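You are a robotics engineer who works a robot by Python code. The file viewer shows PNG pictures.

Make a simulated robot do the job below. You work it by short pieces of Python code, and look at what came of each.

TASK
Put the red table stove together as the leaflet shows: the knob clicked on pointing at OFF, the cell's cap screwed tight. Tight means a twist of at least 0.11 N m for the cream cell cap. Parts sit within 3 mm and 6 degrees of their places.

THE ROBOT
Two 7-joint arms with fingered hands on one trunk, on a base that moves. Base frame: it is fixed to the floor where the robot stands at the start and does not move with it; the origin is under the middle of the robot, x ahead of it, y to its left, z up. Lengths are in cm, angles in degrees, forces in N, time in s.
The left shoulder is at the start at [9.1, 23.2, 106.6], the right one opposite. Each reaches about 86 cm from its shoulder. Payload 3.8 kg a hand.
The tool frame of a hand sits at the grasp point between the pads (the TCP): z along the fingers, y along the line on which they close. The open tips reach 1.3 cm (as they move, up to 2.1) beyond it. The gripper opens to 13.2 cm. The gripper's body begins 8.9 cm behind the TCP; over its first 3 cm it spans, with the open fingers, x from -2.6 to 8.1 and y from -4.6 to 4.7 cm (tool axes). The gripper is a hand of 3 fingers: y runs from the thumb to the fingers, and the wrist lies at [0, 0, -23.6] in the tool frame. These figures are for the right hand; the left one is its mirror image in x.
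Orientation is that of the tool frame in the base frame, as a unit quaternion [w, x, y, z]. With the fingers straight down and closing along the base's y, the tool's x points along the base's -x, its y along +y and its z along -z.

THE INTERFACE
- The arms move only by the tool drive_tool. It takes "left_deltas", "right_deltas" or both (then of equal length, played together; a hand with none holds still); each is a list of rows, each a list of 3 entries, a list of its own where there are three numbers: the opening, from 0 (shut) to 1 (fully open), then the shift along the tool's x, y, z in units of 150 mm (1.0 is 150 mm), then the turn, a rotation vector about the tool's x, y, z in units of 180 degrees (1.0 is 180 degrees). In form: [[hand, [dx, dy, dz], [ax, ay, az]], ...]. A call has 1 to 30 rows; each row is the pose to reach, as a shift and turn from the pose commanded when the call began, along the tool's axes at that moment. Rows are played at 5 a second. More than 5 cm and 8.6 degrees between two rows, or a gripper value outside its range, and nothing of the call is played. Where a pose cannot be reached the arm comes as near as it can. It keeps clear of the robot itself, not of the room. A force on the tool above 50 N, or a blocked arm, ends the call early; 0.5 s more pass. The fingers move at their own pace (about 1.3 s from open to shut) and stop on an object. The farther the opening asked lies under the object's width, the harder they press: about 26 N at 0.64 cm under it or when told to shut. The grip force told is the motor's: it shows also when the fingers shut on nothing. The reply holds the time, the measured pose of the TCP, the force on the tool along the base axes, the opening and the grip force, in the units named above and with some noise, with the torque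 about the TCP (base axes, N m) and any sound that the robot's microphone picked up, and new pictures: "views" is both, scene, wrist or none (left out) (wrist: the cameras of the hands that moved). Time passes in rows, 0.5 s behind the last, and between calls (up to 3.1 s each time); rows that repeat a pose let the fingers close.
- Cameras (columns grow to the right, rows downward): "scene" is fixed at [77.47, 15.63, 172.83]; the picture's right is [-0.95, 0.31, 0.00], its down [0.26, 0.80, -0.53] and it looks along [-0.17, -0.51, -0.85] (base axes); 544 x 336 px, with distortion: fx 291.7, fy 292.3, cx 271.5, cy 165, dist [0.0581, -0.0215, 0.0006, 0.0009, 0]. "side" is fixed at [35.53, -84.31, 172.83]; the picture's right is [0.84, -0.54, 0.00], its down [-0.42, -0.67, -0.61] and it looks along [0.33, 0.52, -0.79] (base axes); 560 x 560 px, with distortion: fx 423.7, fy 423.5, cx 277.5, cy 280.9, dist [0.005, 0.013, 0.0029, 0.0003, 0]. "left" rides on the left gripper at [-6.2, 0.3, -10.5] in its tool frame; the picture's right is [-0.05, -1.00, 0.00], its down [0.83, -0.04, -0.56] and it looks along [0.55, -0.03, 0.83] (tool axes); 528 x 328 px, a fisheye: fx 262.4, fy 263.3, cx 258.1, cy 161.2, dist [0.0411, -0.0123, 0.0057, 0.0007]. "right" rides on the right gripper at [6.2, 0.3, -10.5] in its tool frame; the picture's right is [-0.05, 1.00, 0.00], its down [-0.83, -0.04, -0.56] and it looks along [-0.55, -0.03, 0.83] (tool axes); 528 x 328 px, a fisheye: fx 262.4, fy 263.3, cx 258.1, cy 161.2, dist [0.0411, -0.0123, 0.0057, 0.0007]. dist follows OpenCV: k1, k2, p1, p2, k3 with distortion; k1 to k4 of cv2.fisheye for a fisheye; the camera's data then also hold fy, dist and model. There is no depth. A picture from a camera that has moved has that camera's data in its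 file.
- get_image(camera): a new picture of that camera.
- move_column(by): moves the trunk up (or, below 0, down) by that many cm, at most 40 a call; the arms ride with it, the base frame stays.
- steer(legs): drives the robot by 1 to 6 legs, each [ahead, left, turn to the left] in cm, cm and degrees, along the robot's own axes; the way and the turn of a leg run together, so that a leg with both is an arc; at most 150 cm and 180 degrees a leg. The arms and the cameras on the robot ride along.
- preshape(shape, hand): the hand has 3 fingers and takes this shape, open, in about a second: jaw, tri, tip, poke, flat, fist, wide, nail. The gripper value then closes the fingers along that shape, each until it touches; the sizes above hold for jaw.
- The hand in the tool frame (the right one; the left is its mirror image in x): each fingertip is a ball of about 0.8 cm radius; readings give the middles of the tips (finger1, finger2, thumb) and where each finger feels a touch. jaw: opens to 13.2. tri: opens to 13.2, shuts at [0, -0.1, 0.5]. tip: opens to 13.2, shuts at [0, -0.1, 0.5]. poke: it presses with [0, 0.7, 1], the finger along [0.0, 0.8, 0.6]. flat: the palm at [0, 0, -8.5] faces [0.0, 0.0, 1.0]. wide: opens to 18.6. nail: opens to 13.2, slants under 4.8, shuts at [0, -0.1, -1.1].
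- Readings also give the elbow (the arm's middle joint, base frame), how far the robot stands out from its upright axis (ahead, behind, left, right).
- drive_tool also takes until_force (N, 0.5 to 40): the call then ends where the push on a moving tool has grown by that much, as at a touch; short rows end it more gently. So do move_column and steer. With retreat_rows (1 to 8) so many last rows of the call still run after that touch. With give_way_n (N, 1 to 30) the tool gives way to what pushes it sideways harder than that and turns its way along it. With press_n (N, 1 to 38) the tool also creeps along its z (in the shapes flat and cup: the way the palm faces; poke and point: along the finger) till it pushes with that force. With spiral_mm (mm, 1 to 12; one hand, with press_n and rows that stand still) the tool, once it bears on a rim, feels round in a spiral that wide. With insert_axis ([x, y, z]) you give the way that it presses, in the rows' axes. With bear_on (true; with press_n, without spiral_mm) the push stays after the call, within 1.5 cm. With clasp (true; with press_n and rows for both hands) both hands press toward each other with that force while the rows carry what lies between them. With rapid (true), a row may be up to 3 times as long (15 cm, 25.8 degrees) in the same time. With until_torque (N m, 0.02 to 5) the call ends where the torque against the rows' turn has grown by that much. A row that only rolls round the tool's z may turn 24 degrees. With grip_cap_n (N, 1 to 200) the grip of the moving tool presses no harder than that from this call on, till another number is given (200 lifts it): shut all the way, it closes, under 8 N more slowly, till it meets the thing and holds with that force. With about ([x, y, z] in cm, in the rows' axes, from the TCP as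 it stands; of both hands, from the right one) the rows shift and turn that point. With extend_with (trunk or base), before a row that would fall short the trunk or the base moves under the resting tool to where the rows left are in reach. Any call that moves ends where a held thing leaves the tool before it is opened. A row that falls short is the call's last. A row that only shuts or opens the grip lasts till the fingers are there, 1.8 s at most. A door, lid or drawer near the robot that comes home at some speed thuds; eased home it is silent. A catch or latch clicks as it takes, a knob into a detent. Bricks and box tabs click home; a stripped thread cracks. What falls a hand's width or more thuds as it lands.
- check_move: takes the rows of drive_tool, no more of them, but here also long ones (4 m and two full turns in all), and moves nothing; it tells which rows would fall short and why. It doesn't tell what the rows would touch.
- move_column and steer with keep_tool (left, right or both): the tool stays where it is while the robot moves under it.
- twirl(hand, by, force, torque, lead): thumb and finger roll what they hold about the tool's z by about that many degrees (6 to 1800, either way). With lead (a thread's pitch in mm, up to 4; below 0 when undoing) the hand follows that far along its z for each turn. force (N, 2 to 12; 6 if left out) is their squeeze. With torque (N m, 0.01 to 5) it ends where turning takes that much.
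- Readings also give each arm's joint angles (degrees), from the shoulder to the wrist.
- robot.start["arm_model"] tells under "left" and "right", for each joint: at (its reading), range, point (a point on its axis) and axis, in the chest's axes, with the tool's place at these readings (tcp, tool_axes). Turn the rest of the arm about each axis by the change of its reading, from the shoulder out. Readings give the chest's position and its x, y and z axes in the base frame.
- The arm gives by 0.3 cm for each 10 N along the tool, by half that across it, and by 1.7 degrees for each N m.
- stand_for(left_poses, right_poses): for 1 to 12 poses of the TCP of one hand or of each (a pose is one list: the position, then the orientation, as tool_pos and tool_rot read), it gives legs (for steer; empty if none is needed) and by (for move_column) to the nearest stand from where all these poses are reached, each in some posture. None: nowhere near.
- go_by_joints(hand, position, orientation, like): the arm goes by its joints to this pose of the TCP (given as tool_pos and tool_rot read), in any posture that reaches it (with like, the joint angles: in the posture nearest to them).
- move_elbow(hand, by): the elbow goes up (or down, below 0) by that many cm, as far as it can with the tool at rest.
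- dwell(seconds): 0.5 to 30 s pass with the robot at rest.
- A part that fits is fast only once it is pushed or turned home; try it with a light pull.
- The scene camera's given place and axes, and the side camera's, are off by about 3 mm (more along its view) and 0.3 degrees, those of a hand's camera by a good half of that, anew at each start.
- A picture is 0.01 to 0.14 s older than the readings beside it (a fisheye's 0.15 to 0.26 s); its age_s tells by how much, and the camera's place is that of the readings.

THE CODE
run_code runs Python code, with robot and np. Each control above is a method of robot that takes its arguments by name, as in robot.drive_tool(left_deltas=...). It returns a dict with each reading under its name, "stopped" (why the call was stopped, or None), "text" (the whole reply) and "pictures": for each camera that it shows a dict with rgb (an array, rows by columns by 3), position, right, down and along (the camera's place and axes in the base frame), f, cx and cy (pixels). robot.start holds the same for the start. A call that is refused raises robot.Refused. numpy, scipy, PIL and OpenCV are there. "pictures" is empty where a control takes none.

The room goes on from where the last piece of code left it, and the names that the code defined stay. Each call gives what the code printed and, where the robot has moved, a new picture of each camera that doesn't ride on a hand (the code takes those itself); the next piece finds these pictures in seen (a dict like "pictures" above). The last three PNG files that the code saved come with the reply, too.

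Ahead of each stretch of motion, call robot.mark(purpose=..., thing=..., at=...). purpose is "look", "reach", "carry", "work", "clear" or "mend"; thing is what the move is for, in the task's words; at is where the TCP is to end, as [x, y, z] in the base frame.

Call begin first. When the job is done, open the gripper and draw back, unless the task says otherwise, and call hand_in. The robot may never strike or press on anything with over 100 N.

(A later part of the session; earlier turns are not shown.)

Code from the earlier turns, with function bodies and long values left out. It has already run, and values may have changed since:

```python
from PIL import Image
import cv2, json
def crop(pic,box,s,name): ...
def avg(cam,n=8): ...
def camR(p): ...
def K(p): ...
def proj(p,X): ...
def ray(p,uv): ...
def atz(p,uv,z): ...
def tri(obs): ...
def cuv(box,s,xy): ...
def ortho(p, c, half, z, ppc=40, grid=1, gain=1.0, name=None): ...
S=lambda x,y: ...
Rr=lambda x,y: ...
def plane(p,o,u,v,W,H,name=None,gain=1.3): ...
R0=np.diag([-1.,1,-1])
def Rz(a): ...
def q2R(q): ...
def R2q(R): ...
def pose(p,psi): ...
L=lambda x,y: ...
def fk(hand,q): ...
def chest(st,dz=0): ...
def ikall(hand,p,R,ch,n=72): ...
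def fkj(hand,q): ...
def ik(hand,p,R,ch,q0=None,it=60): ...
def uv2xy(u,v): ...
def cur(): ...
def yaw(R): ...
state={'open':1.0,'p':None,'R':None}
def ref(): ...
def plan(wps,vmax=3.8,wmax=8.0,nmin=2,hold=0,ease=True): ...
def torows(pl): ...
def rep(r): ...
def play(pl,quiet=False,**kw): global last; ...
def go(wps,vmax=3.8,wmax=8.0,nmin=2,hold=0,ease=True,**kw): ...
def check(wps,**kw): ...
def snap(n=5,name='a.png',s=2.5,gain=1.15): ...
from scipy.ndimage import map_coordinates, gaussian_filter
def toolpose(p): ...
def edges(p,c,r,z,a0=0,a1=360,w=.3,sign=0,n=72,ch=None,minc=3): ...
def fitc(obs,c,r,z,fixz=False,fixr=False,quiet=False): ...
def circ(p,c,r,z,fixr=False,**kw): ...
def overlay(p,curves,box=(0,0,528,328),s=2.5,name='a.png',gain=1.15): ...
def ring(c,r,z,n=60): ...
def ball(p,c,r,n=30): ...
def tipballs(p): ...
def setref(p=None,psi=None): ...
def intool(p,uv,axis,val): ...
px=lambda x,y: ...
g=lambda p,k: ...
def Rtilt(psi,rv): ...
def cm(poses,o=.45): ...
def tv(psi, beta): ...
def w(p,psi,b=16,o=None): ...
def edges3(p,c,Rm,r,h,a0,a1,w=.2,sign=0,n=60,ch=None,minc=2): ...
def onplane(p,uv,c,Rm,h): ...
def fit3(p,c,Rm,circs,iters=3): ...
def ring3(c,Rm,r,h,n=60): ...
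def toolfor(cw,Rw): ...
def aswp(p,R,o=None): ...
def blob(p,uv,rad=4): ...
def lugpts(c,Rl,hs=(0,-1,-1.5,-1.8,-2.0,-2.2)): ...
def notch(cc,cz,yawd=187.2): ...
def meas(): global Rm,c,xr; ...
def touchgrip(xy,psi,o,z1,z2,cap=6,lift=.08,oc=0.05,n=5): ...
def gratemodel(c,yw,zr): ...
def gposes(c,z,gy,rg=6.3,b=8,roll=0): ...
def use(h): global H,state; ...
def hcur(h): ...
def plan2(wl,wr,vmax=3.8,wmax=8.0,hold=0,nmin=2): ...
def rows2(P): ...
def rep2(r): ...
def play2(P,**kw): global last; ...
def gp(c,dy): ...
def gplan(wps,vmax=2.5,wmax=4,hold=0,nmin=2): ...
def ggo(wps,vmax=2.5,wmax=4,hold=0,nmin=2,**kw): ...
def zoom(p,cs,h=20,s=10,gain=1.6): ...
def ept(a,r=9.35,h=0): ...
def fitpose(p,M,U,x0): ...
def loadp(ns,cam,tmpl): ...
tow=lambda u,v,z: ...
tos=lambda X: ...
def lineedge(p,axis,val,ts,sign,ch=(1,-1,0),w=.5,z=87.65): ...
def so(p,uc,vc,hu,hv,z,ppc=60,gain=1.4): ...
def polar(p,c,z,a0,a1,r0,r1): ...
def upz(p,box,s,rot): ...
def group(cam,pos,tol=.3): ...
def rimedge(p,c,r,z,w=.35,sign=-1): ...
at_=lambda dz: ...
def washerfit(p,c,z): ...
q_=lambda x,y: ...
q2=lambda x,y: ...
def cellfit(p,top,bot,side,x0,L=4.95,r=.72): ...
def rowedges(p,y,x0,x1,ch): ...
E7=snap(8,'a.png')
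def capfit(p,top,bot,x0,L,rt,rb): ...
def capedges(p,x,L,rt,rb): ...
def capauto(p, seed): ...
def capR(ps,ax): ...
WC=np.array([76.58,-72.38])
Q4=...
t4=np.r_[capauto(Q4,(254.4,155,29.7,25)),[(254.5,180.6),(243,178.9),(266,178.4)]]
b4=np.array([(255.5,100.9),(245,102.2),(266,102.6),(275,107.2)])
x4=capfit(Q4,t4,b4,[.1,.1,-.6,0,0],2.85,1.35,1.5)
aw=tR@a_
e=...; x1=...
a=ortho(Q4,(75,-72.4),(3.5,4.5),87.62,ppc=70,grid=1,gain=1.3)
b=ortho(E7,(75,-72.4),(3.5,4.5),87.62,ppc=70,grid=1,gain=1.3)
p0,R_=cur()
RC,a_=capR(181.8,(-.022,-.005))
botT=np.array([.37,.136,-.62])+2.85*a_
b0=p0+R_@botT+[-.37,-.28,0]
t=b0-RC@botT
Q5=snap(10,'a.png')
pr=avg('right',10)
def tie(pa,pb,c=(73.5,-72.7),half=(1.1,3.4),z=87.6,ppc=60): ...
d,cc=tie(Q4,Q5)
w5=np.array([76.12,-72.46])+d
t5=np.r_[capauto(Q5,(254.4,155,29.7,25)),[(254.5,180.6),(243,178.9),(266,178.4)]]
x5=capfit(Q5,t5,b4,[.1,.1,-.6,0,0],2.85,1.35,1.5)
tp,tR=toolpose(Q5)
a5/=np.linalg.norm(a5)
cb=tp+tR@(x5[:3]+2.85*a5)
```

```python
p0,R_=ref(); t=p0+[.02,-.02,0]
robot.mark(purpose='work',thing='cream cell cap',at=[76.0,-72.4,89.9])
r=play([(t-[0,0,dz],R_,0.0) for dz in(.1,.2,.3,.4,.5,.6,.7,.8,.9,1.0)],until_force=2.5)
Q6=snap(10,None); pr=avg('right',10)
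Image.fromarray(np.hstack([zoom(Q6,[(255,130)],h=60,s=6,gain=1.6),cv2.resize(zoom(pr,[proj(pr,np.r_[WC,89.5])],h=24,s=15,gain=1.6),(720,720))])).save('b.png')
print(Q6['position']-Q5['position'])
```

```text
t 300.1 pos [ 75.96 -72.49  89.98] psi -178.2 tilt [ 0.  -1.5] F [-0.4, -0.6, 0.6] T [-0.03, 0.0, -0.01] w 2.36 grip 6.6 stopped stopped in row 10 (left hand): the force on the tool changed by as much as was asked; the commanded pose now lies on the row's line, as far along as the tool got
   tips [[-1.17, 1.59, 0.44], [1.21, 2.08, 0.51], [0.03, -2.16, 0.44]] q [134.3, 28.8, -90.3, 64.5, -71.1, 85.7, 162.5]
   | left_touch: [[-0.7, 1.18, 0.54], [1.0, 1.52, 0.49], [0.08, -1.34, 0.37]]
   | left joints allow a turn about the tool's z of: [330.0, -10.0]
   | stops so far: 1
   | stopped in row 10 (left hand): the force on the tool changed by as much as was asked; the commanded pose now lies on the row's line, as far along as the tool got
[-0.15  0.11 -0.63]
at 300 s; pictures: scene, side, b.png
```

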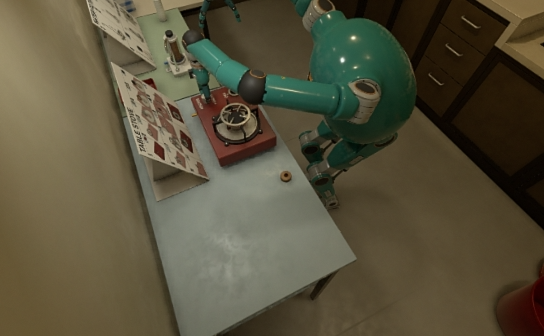

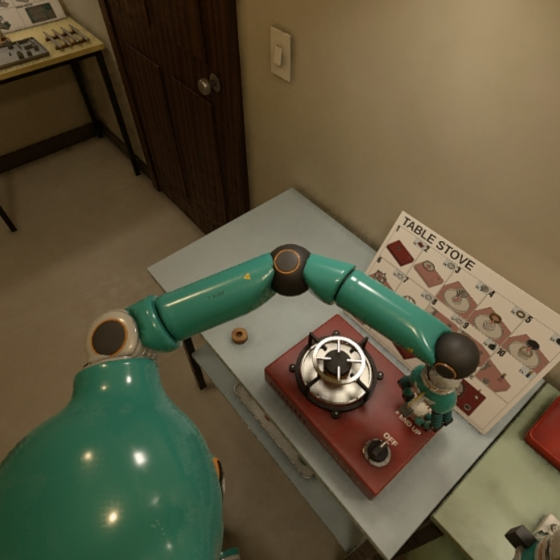

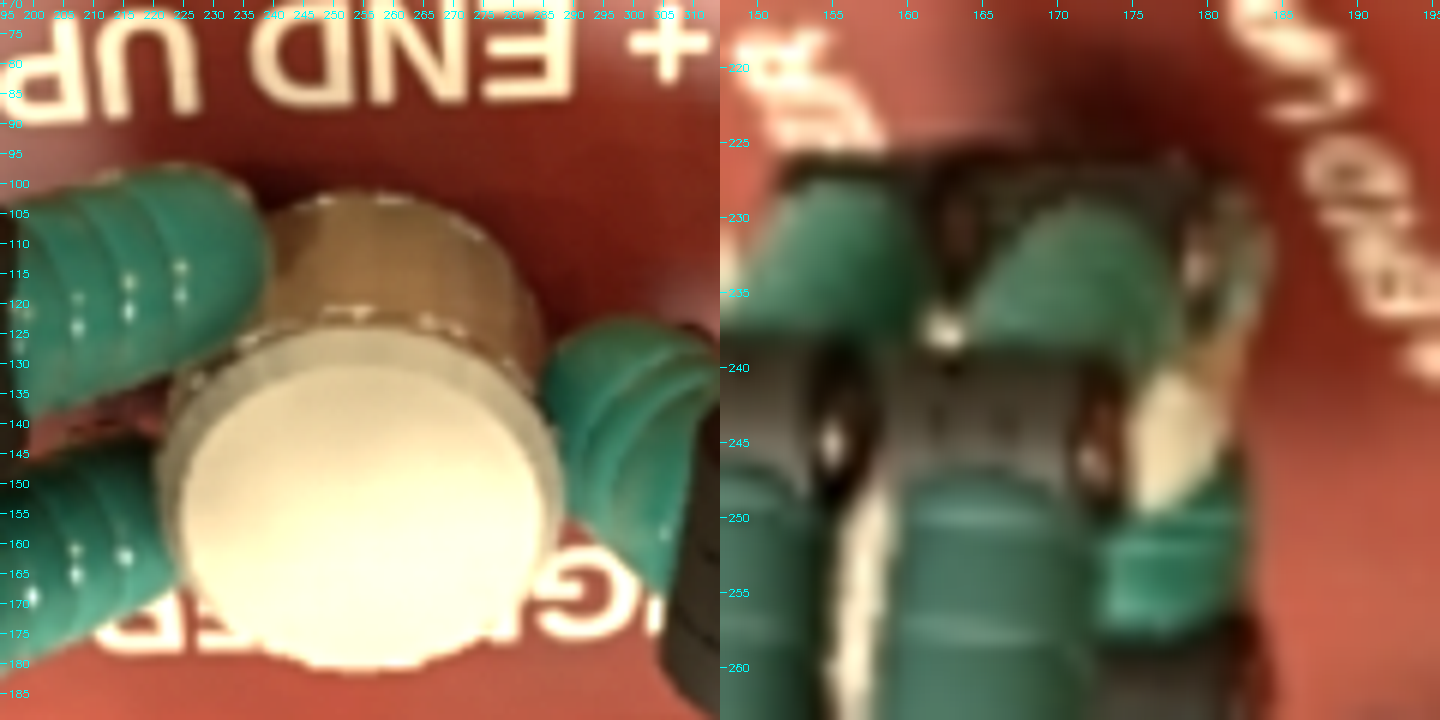

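```python
p0,R_=cur(); state['p'],state['R']=p0,R_
axT=np.array([.33,.10,.5])
def screw(deg,step=8.2,**kw):
    p0,R_=ref(); c=p0+R_@axT; n=int(np.ceil(abs(deg)/step)); th=np.linspace(0,deg,n+1)[1:]
    return play([(c+Rz(-a)@(p0-c),Rz(-a)@R_,state['open']) for a in th],**kw)
r=screw(123,press_n=3,until_torque=.14)
Q7=snap(6,'a.png')
```

```text
t 303.7 pos [ 76.74 -72.12  89.83] psi 58.7 tilt [-1.1  1. ] F [1.1, 0.8, 2.9] T [-0.02, -0.03, 0.01] w 2.18 grip 8.1 stopped None
   tips [[-1.17, 1.59, 0.44], [1.15, 2.06, 0.44], [0.01, -2.04, 0.54]] q [128.7, 28.0, -80.4, 60.6, -77.4, 91.6, 37.3]
   | left_touch: [[-0.68, 1.11, 0.52], [1.09, 1.55, 0.37], [0.21, -1.42, 0.52]]
   | left joints allow a turn about the tool's z of: [210.0, -140.0]
   | stops so far: 1
at 304 s; pictures: scene, side, a.png
```

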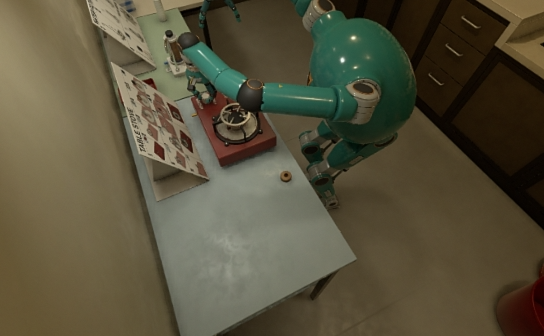

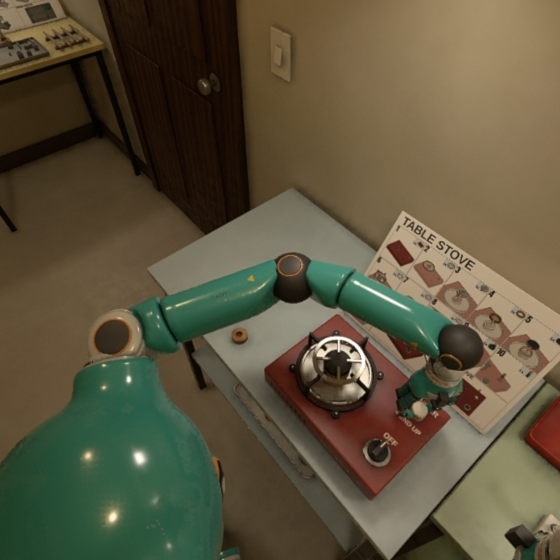

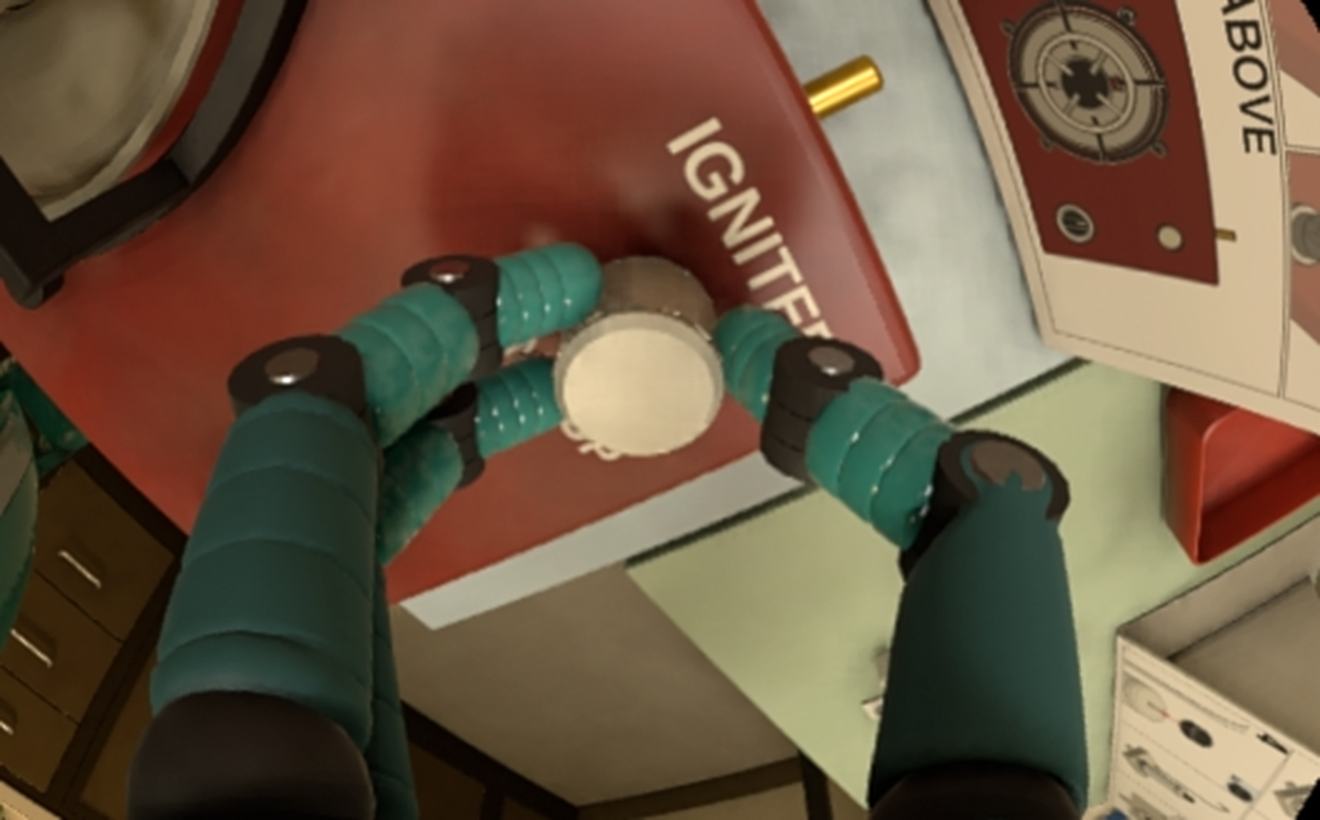

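```python
state['p'],state['R']=cur()
r=screw(200,press_n=3,until_torque=.14)
Q8=snap(6,'a.png')
```

```text
t 309.1 pos [ 75.98 -72.58  89.65] psi -141.2 tilt [ 0.3 -1.2] F [0.6, -1.7, 2.0] T [0.0, 0.01, 0.02] w 2.17 grip 8.6 stopped None
   tips [[-1.3, 1.7, 0.57], [1.18, 2.1, 0.47], [0.0, -1.96, 0.37]] q [125.5, 26.7, -73.4, 63.2, -85.6, 95.6, -159.0]
   | left_touch: [[-0.69, 1.12, 0.62], [1.02, 1.62, 0.37], [0.16, -1.36, 0.52]]
   | left joints allow a turn about the tool's z of: [10.0, -330.0]
   | stops so far: 1
at 309 s; pictures: scene, side, a.png
```

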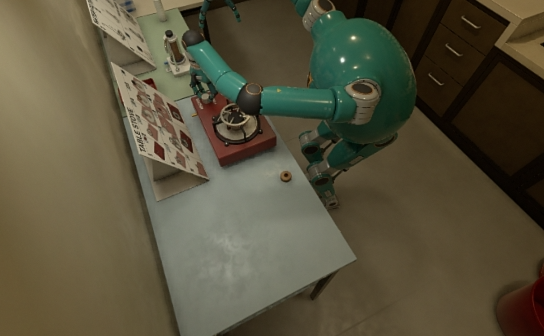

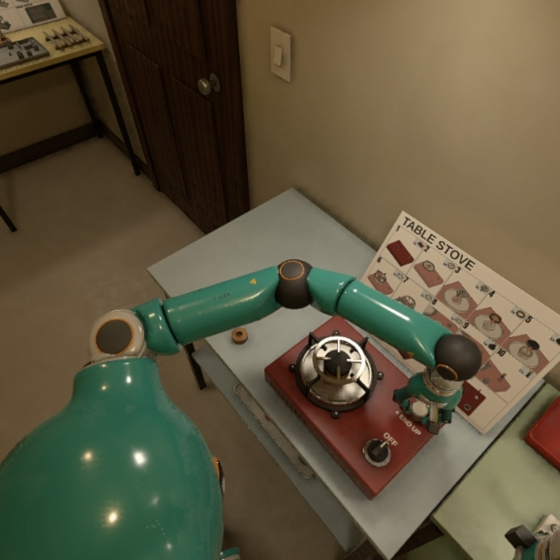

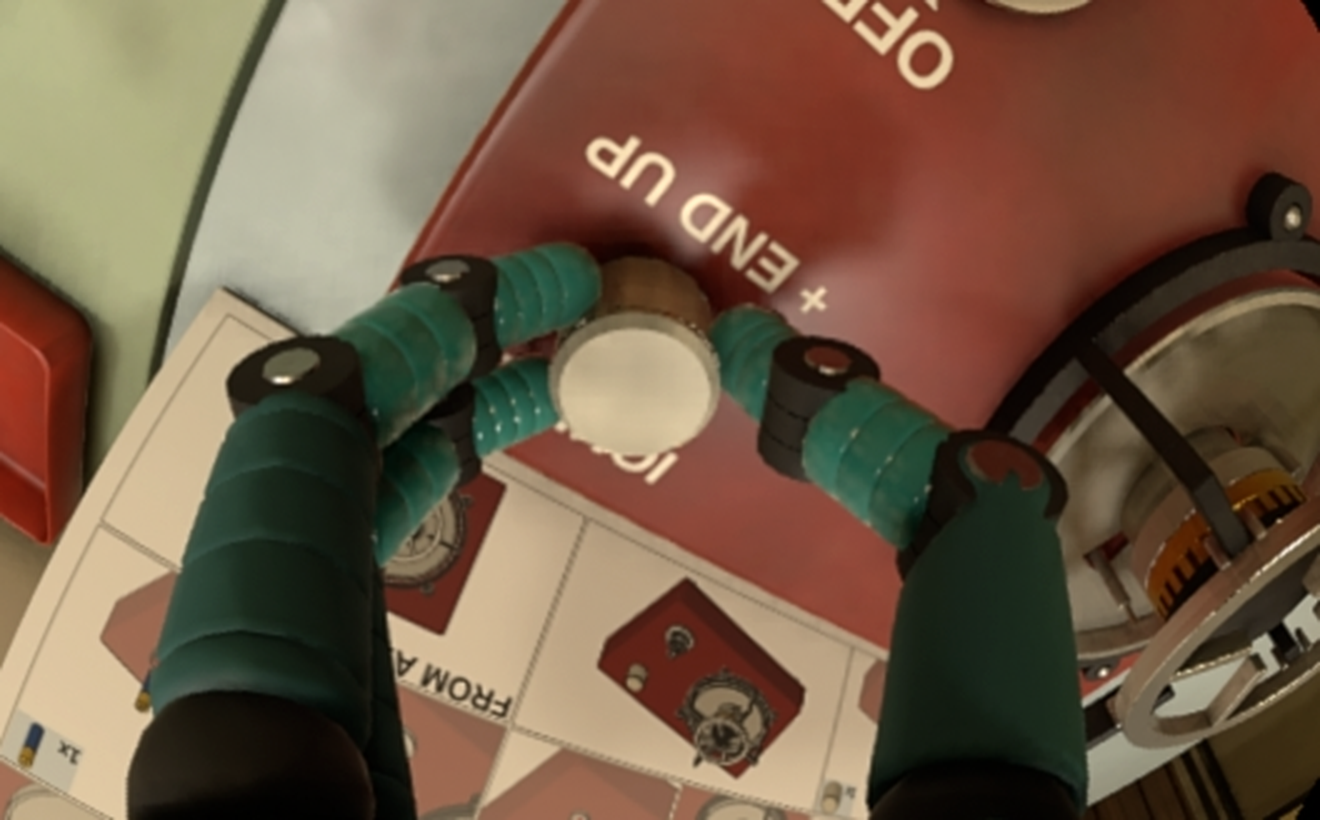

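```python
p0,R_=cur(); state['p'],state['R']=p0,R_
c=p0+R_@np.array([.35,.10,0]); c[2]=p0[2]+.12
o=4.2/13.2; ps0=yaw(R_)
pl_=[(p0+[0,0,.1],R_,0.0),(p0+[0,0,.1],R_,o),(c,Rz(ps0+8)@R0,o)]+[(c,Rz(ps0+8+23*k)@R0,o) for k in range(1,9)]
psn=ps0+8+184; Rn=Rz(psn)@R0; pn=c-Rn@np.array([0,.12,0])
pl_+=[(pn,Rn,3.6/13.2)]+[(pn,Rn,0.0)]*3
r=play(pl_,grip_cap_n=10)
Q9=snap(6,'a.png')
```

```text
t 313.9 pos [ 76.41 -72.7   89.7 ] psi 50.8 tilt [0.3 0.1] F [0.9, 0.7, -0.3] T [-0.04, 0.02, 0.04] w 2.3 grip 10.0 stopped None
   tips [[-1.21, 1.85, 0.54], [1.2, 1.93, 0.44], [0.05, -2.12, 0.4]] q [127.6, 26.4, -77.6, 60.1, -81.0, 93.9, 30.6]
   | left_mean force: [0.9, -0.94, 0.31]
   | left_touch: [[-0.88, 1.4, 0.46], [0.77, 1.48, 0.51], [0.04, -1.37, 0.31]]
   | left joints allow a turn about the tool's z of: [200.0, -140.0]
   | stops so far: 1
at 314 s; pictures: scene, side, a.png
```

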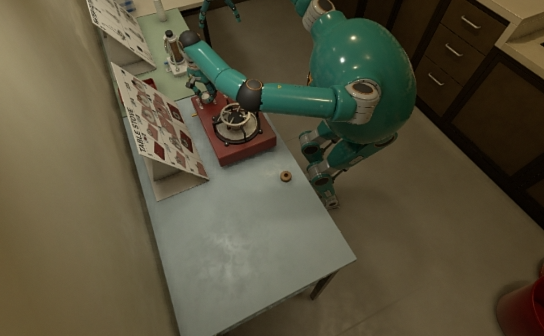

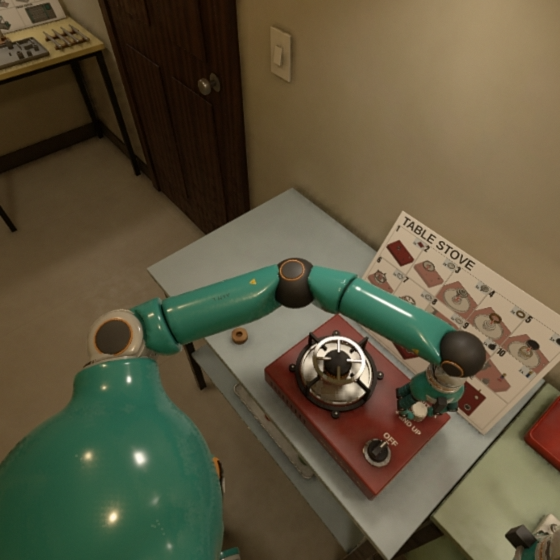

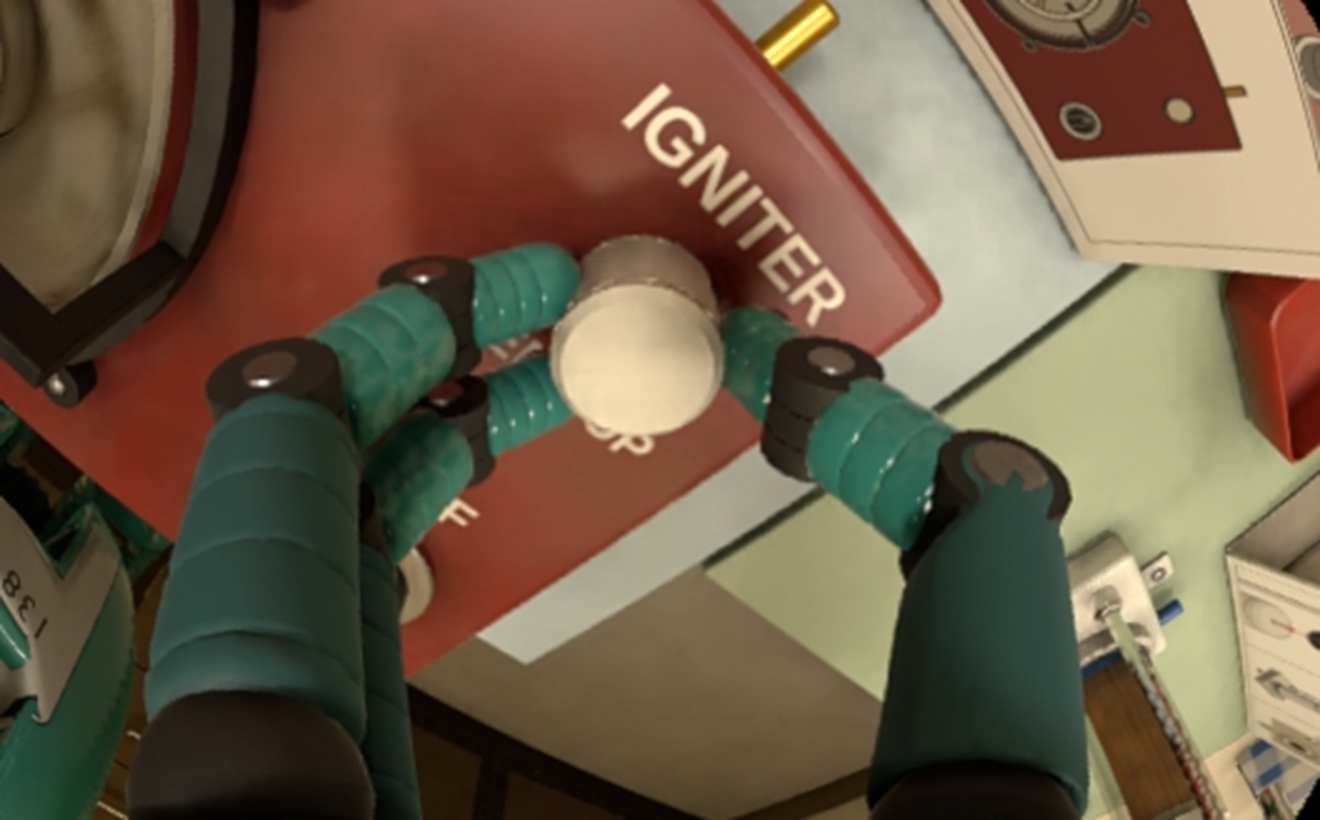

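```python
axT=np.array([.04,.11,.5])
r=screw(180,step=6.0,press_n=2,until_torque=.14)
Q10=snap(6,'a.png')
```

```text
t 320.3 pos [ 76.39 -72.36  89.61] psi -129.3 tilt [0.4 0.3] F [1.4, 3.2, -0.1] T [-0.03, -0.01, 0.02] w 2.26 grip 9.6 stopped None
   tips [[-1.21, 1.85, 0.54], [1.2, 1.93, 0.44], [0.05, -2.12, 0.4]] q [124.9, 26.0, -72.2, 60.8, -85.7, 96.9, -148.7]
   | left_touch: [[-0.85, 1.35, 0.45], [0.82, 1.4, 0.52], [-0.04, -1.42, 0.41]]
   | left joints allow a turn about the tool's z of: [20.0, -320.0]
   | stops so far: 1
at 320 s; pictures: scene, side, a.png
```

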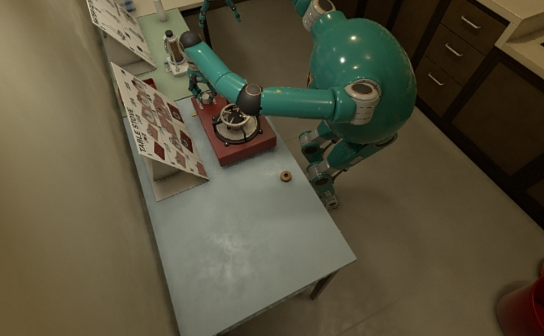

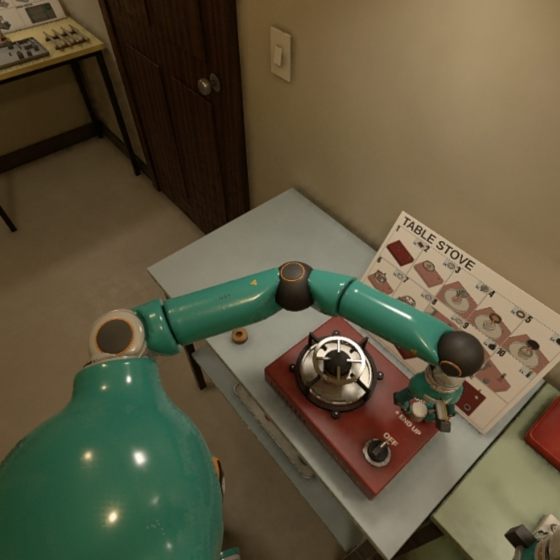

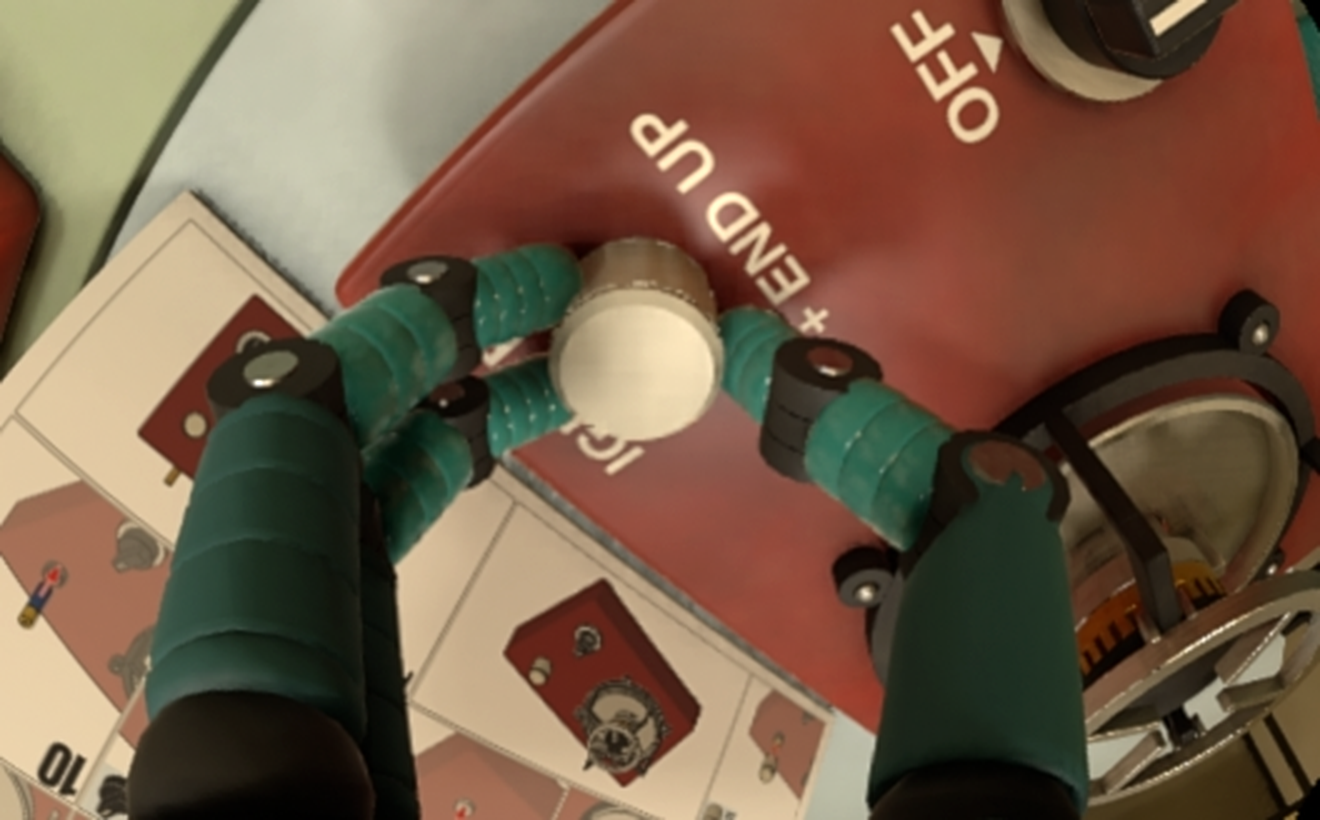

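```python
def camheight(p,refp=Q4,c=(73.45,-72.9),half=(.9,3.1),z=87.6,ppc=60):
    A_=ortho(refp,c,half,z,ppc=ppc,grid=0)[...,1].astype(np.float32); B_=ortho(p,c,(half[0]+.6,half[1]+.6),z,ppc=ppc,grid=0)[...,1].astype(np.float32)
    hp=lambda im:im-cv2.GaussianBlur(im,(0,0),10); A_,B_=hp(A_),hp(B_)
    m=cv2.matchTemplate(B_,A_,cv2.TM_CCOEFF_NORMED); y,x=np.unravel_index(m.argmax(),m.shape)
    W_=np.array([[1,0,x],[0,1,y]],np.float32); cc,W_=cv2.findTransformECC(A_,B_,W_,cv2.MOTION_AFFINE,(3,300,1e-7),None,5)
    s=np.hypot(W_[0,0],W_[1,0]); return (p['position'][2]-z)/s,cc
def topsize(p):
    g_=gaussian_filter(p['rgb'].astype(float)[...,1],.6); best=None
    seed=(254.5,155) if p in () else None
for nm,sy in(('Q5',155),('Q6',155.5),('Q8',156.5),('Q10',148.5)):
    p=globals()[nm]; h,cc=camheight(p); t=capauto(p,(254.5,sy,30,25.5)); tp,tR=toolpose(p)
    x=fitc([(p,t)],tp[:2],1.35,tp[2]+.6,fixr=True,quiet=True); d=p['position'][2]-x[3]
    print(nm,'cam above stove',round(h,2),round(cc,2),'cam above cap',round(d,2),'cap top above stove',round(h-d,2),'n',len(t),'tcp',tp[2].round(2))
pr=avg('right',12); Image.fromarray(zoom(pr,[proj(pr,np.r_[WC,89.0])],h=24,s=18,gain=1.5)).save('a.png')
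Image.fromarray(np.hstack([zoom(p,[(255,130)],h=53,s=6,gain=1.2) for p in(Q9,Q10)])).save('b.png')
```

```text
Q5 cam above stove 13.45 0.99 cam above cap 9.77 cap top above stove 3.68 n 50 tcp 90.62
Q6 cam above stove 12.66 0.98 cam above cap 9.74 cap top above stove 2.93 n 50 tcp 90.0
Q8 cam above stove 12.5 0.97 cam above cap 9.69 cap top above stove 2.82 n 49 tcp 89.83
Q10 cam above stove 12.44 0.97 cam above cap 9.77 cap top above stove 2.67 n 50 tcp 89.74
at 320 s; pictures: a.png, b.png
```

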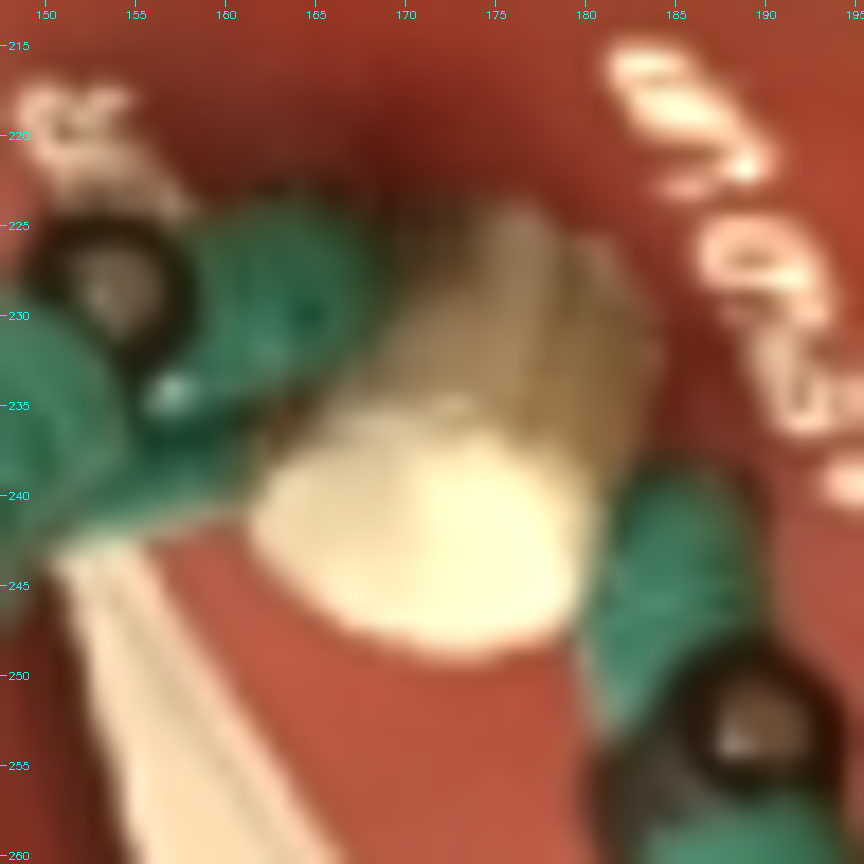

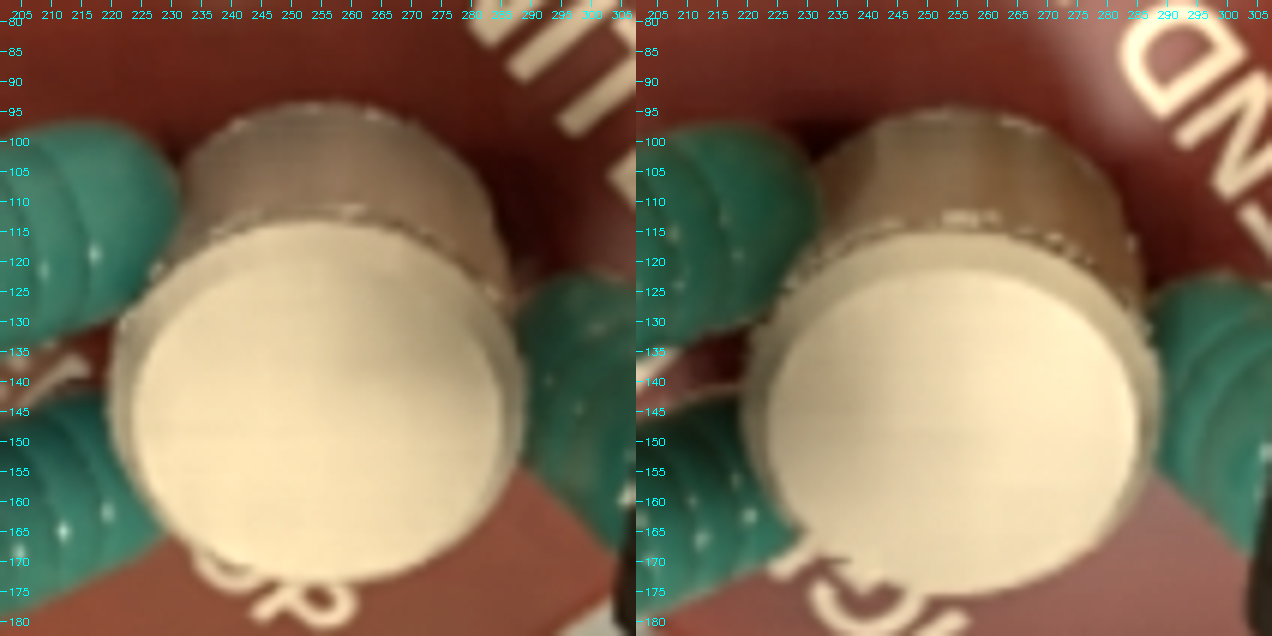

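```python
p0,R_=cur(); state['p'],state['R']=p0,R_
r=play([(p0+[0,0,dz],R_,0.0) for dz in(.1,.2,.3,.3,.3)],until_force=5)
Q11=snap(6,None); print(camheight(Q11))
```

```text
t 321.5 pos [ 76.38 -72.35  89.66] psi -129.3 tilt [0.3 0.4] F [2.6, 1.6, 0.3] T [0.0, -0.04, 0.03] w 2.26 grip 10.1 stopped None
   tips [[-1.21, 1.85, 0.54], [1.2, 1.93, 0.44], [0.05, -2.12, 0.4]] q [124.9, 26.1, -72.2, 61.0, -85.7, 96.9, -148.6]
   | left_mean force: [3.01, 1.59, -0.01]
   | left_touch: [[-0.91, 1.39, 0.47], [0.91, 1.43, 0.48], [-0.08, -1.43, 0.38]]
   | left joints allow a turn about the tool's z of: [20.0, -320.0]
   | stops so far: 1
(np.float64(12.52462999739775), 0.9715697669137242)
at 322 s; pictures: scene, side
```

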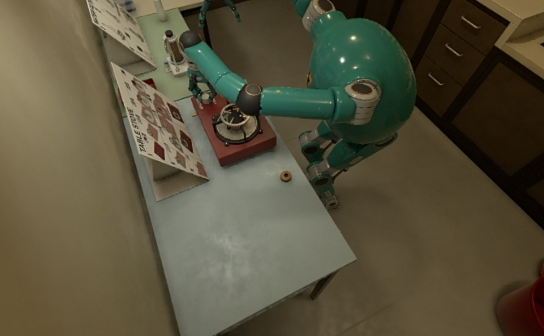

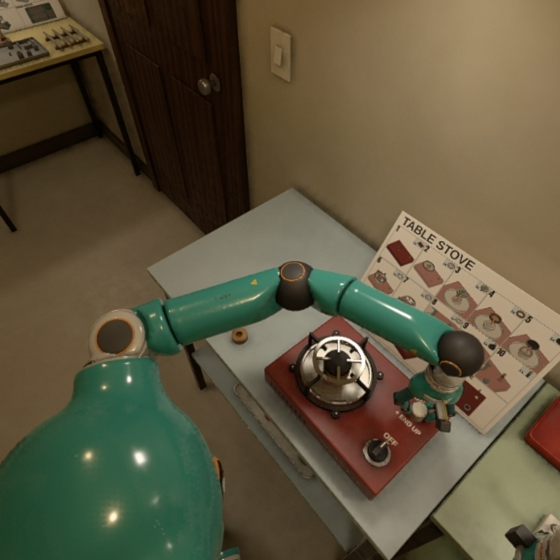

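```python
p0,R_=ref()
r=play([(p0+[0,0,dz],R_,0.0) for dz in(.1,.2,.3,.3,.3)],until_force=5)
Q11=snap(6,None); print(camheight(Q11))
```

```text
t 322.7 pos [ 76.27 -72.4   89.67] psi -129.1 tilt [0.5 0.2] F [2.6, 1.7, -3.8] T [0.01, -0.06, -0.02] w 2.25 grip 9.8 stopped None
   tips [[-1.21, 1.85, 0.54], [1.2, 1.93, 0.44], [0.05, -2.12, 0.4]] q [125.0, 26.0, -72.2, 60.8, -85.6, 97.1, -148.6]
   | left_mean force: [2.33, 1.73, -4.13]
   | left_touch: [[-0.89, 1.42, 0.46], [0.86, 1.42, 0.52], [-0.04, -1.35, 0.44]]
   | left joints allow a turn about the tool's z of: [20.0, -320.0]
   | stops so far: 1
(np.float64(12.599809226456731), 0.9707062552907775)
at 323 s; pictures: scene, side
```

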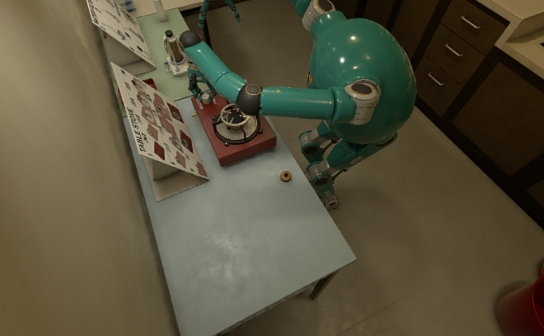

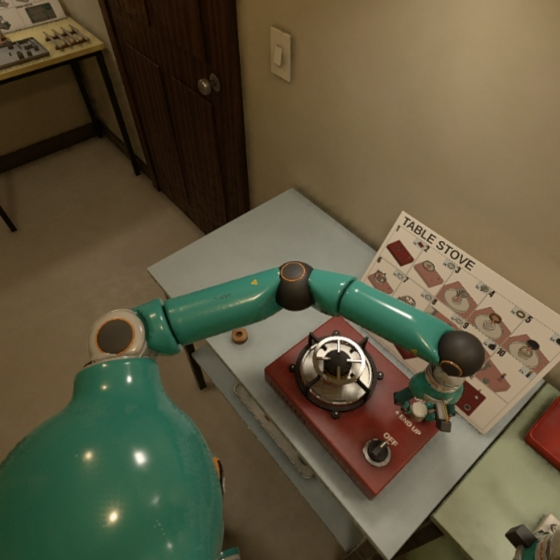

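```python
p0,R_=ref()
pa=p0+[.06,.04,-.33]; c=pa+R_@np.array([.04,.11,0]); ps0=yaw(R_); o=4.0/13.2
pl_=[(pa,R_,0.0),(pa,R_,o),(c,Rz(ps0+3)@R0,o)]+[(c,Rz(ps0+3+23*k)@R0,o) for k in range(1,14)]
psn=ps0+3+299; Rn=Rz(psn)@R0; pn=c-Rn@np.array([.02,.11,0])
pl_+=[(pn,Rn,3.5/13.2)]+[(pn,Rn,0.0)]*3
r=play(pl_,grip_cap_n=10)
axT=np.array([.02,.11,.5])
if not r['stopped'] and len(r.get('left_touch',[]))==3 and np.linalg.norm(r['left_mean force'][:2])<5:
    r=screw(210,step=7.0,press_n=2,until_torque=.14)
    Q12=snap(6,'a.png')
```

```text
t 328.5 pos [ 76.37 -72.4   89.83] psi 172.8 tilt [ 0.1 -0. ] F [-0.3, 0.9, 0.5] T [-0.01, 0.02, -0.01] w 2.38 grip 10.3 stopped None
   tips [[-1.21, 1.85, 0.54], [1.2, 1.93, 0.44], [0.05, -2.12, 0.4]] q [130.3, 27.6, -82.1, 61.3, -76.9, 91.3, 152.5]
   | left_mean force: [0.02, 0.29, 0.04]
   | left_touch: [[-0.87, 1.42, 0.43], [0.9, 1.36, 0.48], [0.12, -1.37, 0.32]]
   | left joints allow a turn about the tool's z of: [320.0, -20.0]
   | stops so far: 1
t 335.0 pos [ 76.43 -72.67  89.61] psi -37.0 tilt [-0.3 -0. ] F [0.8, -0.3, 1.3] T [0.04, -0.03, 0.15] w 2.38 grip 10.2 stopped None
   tips [[-1.21, 1.85, 0.54], [1.2, 1.93, 0.44], [0.05, -2.12, 0.4]] q [126.0, 26.6, -73.5, 61.4, -84.4, 95.7, -56.3]
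   | left_touch: [[-0.86, 1.32, 0.43], [0.84, 1.29, 0.51], [-0.03, -1.41, 0.32]]
   | left joints allow a turn about the tool's z of: [110.0, -230.0]
   | stops so far: 1
at 335 s; pictures: scene, side, a.png
```

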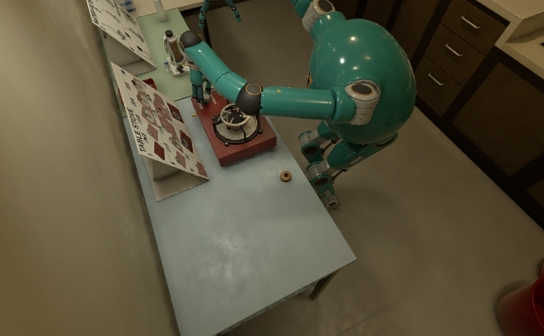

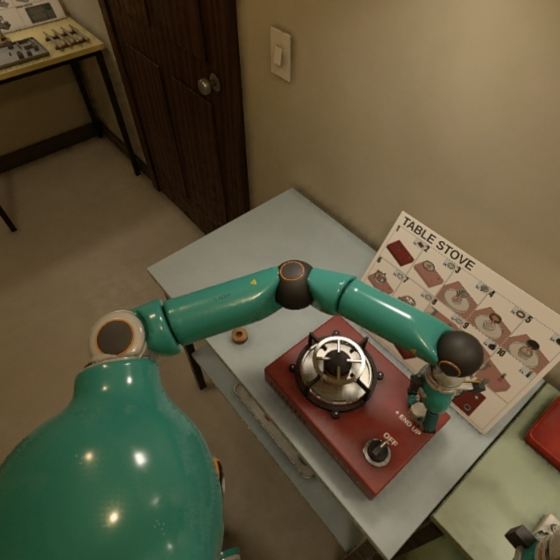

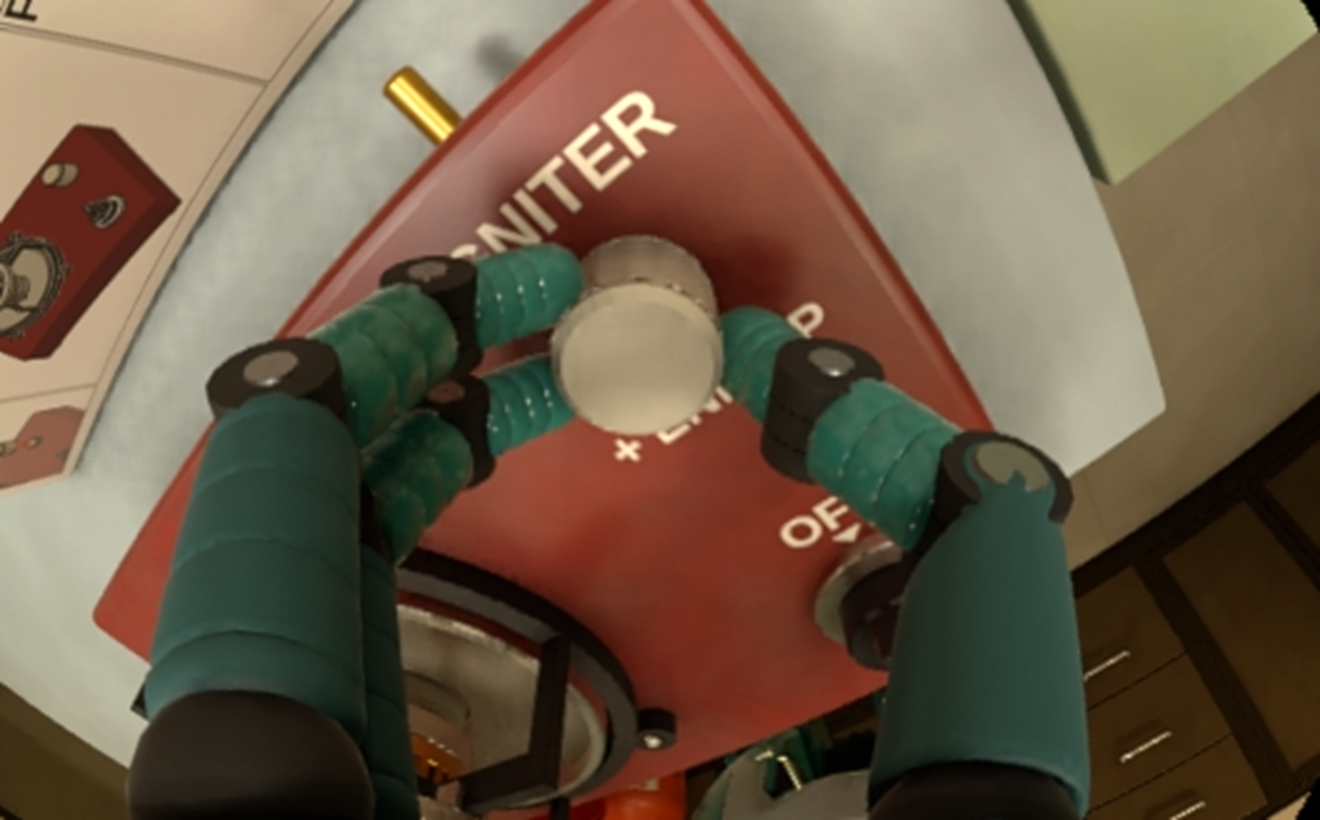

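```python
state['p'],state['R']=cur()
r=screw(6,step=1.2,until_torque=.05)
print([l for l in r['text'].split('\n') if 'torque' in l])
```

```text
t 336.3 pos [ 76.42 -72.66  89.58] psi -42.7 tilt [-0.  -0.1] F [-1.0, 0.7, 2.0] T [0.01, -0.03, 0.22] w 2.38 grip 10.0 stopped None
   tips [[-1.21, 1.85, 0.54], [1.2, 1.93, 0.44], [0.05, -2.12, 0.4]] q [125.9, 26.5, -73.4, 61.4, -84.6, 95.8, -62.0]
   | left_touch: [[-0.94, 1.43, 0.59], [0.78, 1.4, 0.53], [0.07, -1.36, 0.48]]
   | left joints allow a turn about the tool's z of: [110.0, -230.0]
   | stops so far: 1
['left_wrist_torque: [0.01, -0.03, 0.22]', 'right_wrist_torque: [-0.01, 0.01, -0.02]']
at 336 s; pictures: scene, side
```

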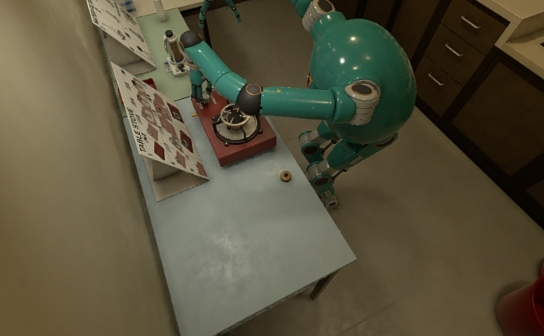

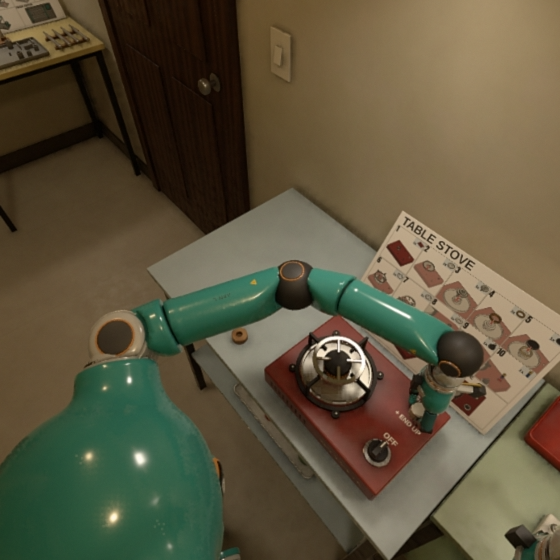

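```python
p0,R_=cur(); state['p'],state['R']=p0,R_
wps=[(p0+[0,0,3.5],-42,.45),((73,-68,100),-30,.75,[0,-6,0]),((66,-54,107),-10,1.0,[0,-20,0])]
c_=check(wps)
if 'every row is in reach' in c_['text']:
    robot.mark(purpose='clear',thing='table stove',at=[66,-54,107])
    r=play([(p0,R_,.32)]+plan(wps,hold=2)[0:0],quiet=True)
    r=go(wps,hold=2)
    Z1=snap(10,'a.png'); pr=avg('right',10); psd=avg('side',10)
    crop(np.clip(pr['rgb']*1.3,0,255).astype(np.uint8),(120,165,320,328),6,'b.png'); crop(np.clip(psd['rgb']*1.4,0,255).astype(np.uint8),(140,180,480,510),3.4,'c.png')
```

```text
10 rows
every row is in reach
left fingertips at the last pose, as now bent (base frame): [[67.6, -52.2, 107.1], [65.4, -51.8, 106.3], [65.8, -55.9, 106.6]]
t 339.9 pos [ 65.97 -53.69 107.21] psi -10.4 tilt [ -0.3 -19.8] F [0.1, 0.8, -0.4] T [0.02, 0.01, 0.04] w 13.12 grip 0.0 stopped None
   tips [[-1.22, 7.34, 0.53], [1.12, 7.46, 0.55], [-0.03, -7.46, 0.5]] q [141.7, 67.4, -67.3, 116.4, -74.0, 102.8, -9.9]
   | left_mean force: [-0.11, 0.15, -0.29]
   | left joints allow a turn about the tool's z of: [160.0, -190.0]
   | stops so far: 1
at 340 s; pictures: scene, side, a.png, b.png, c.png
```

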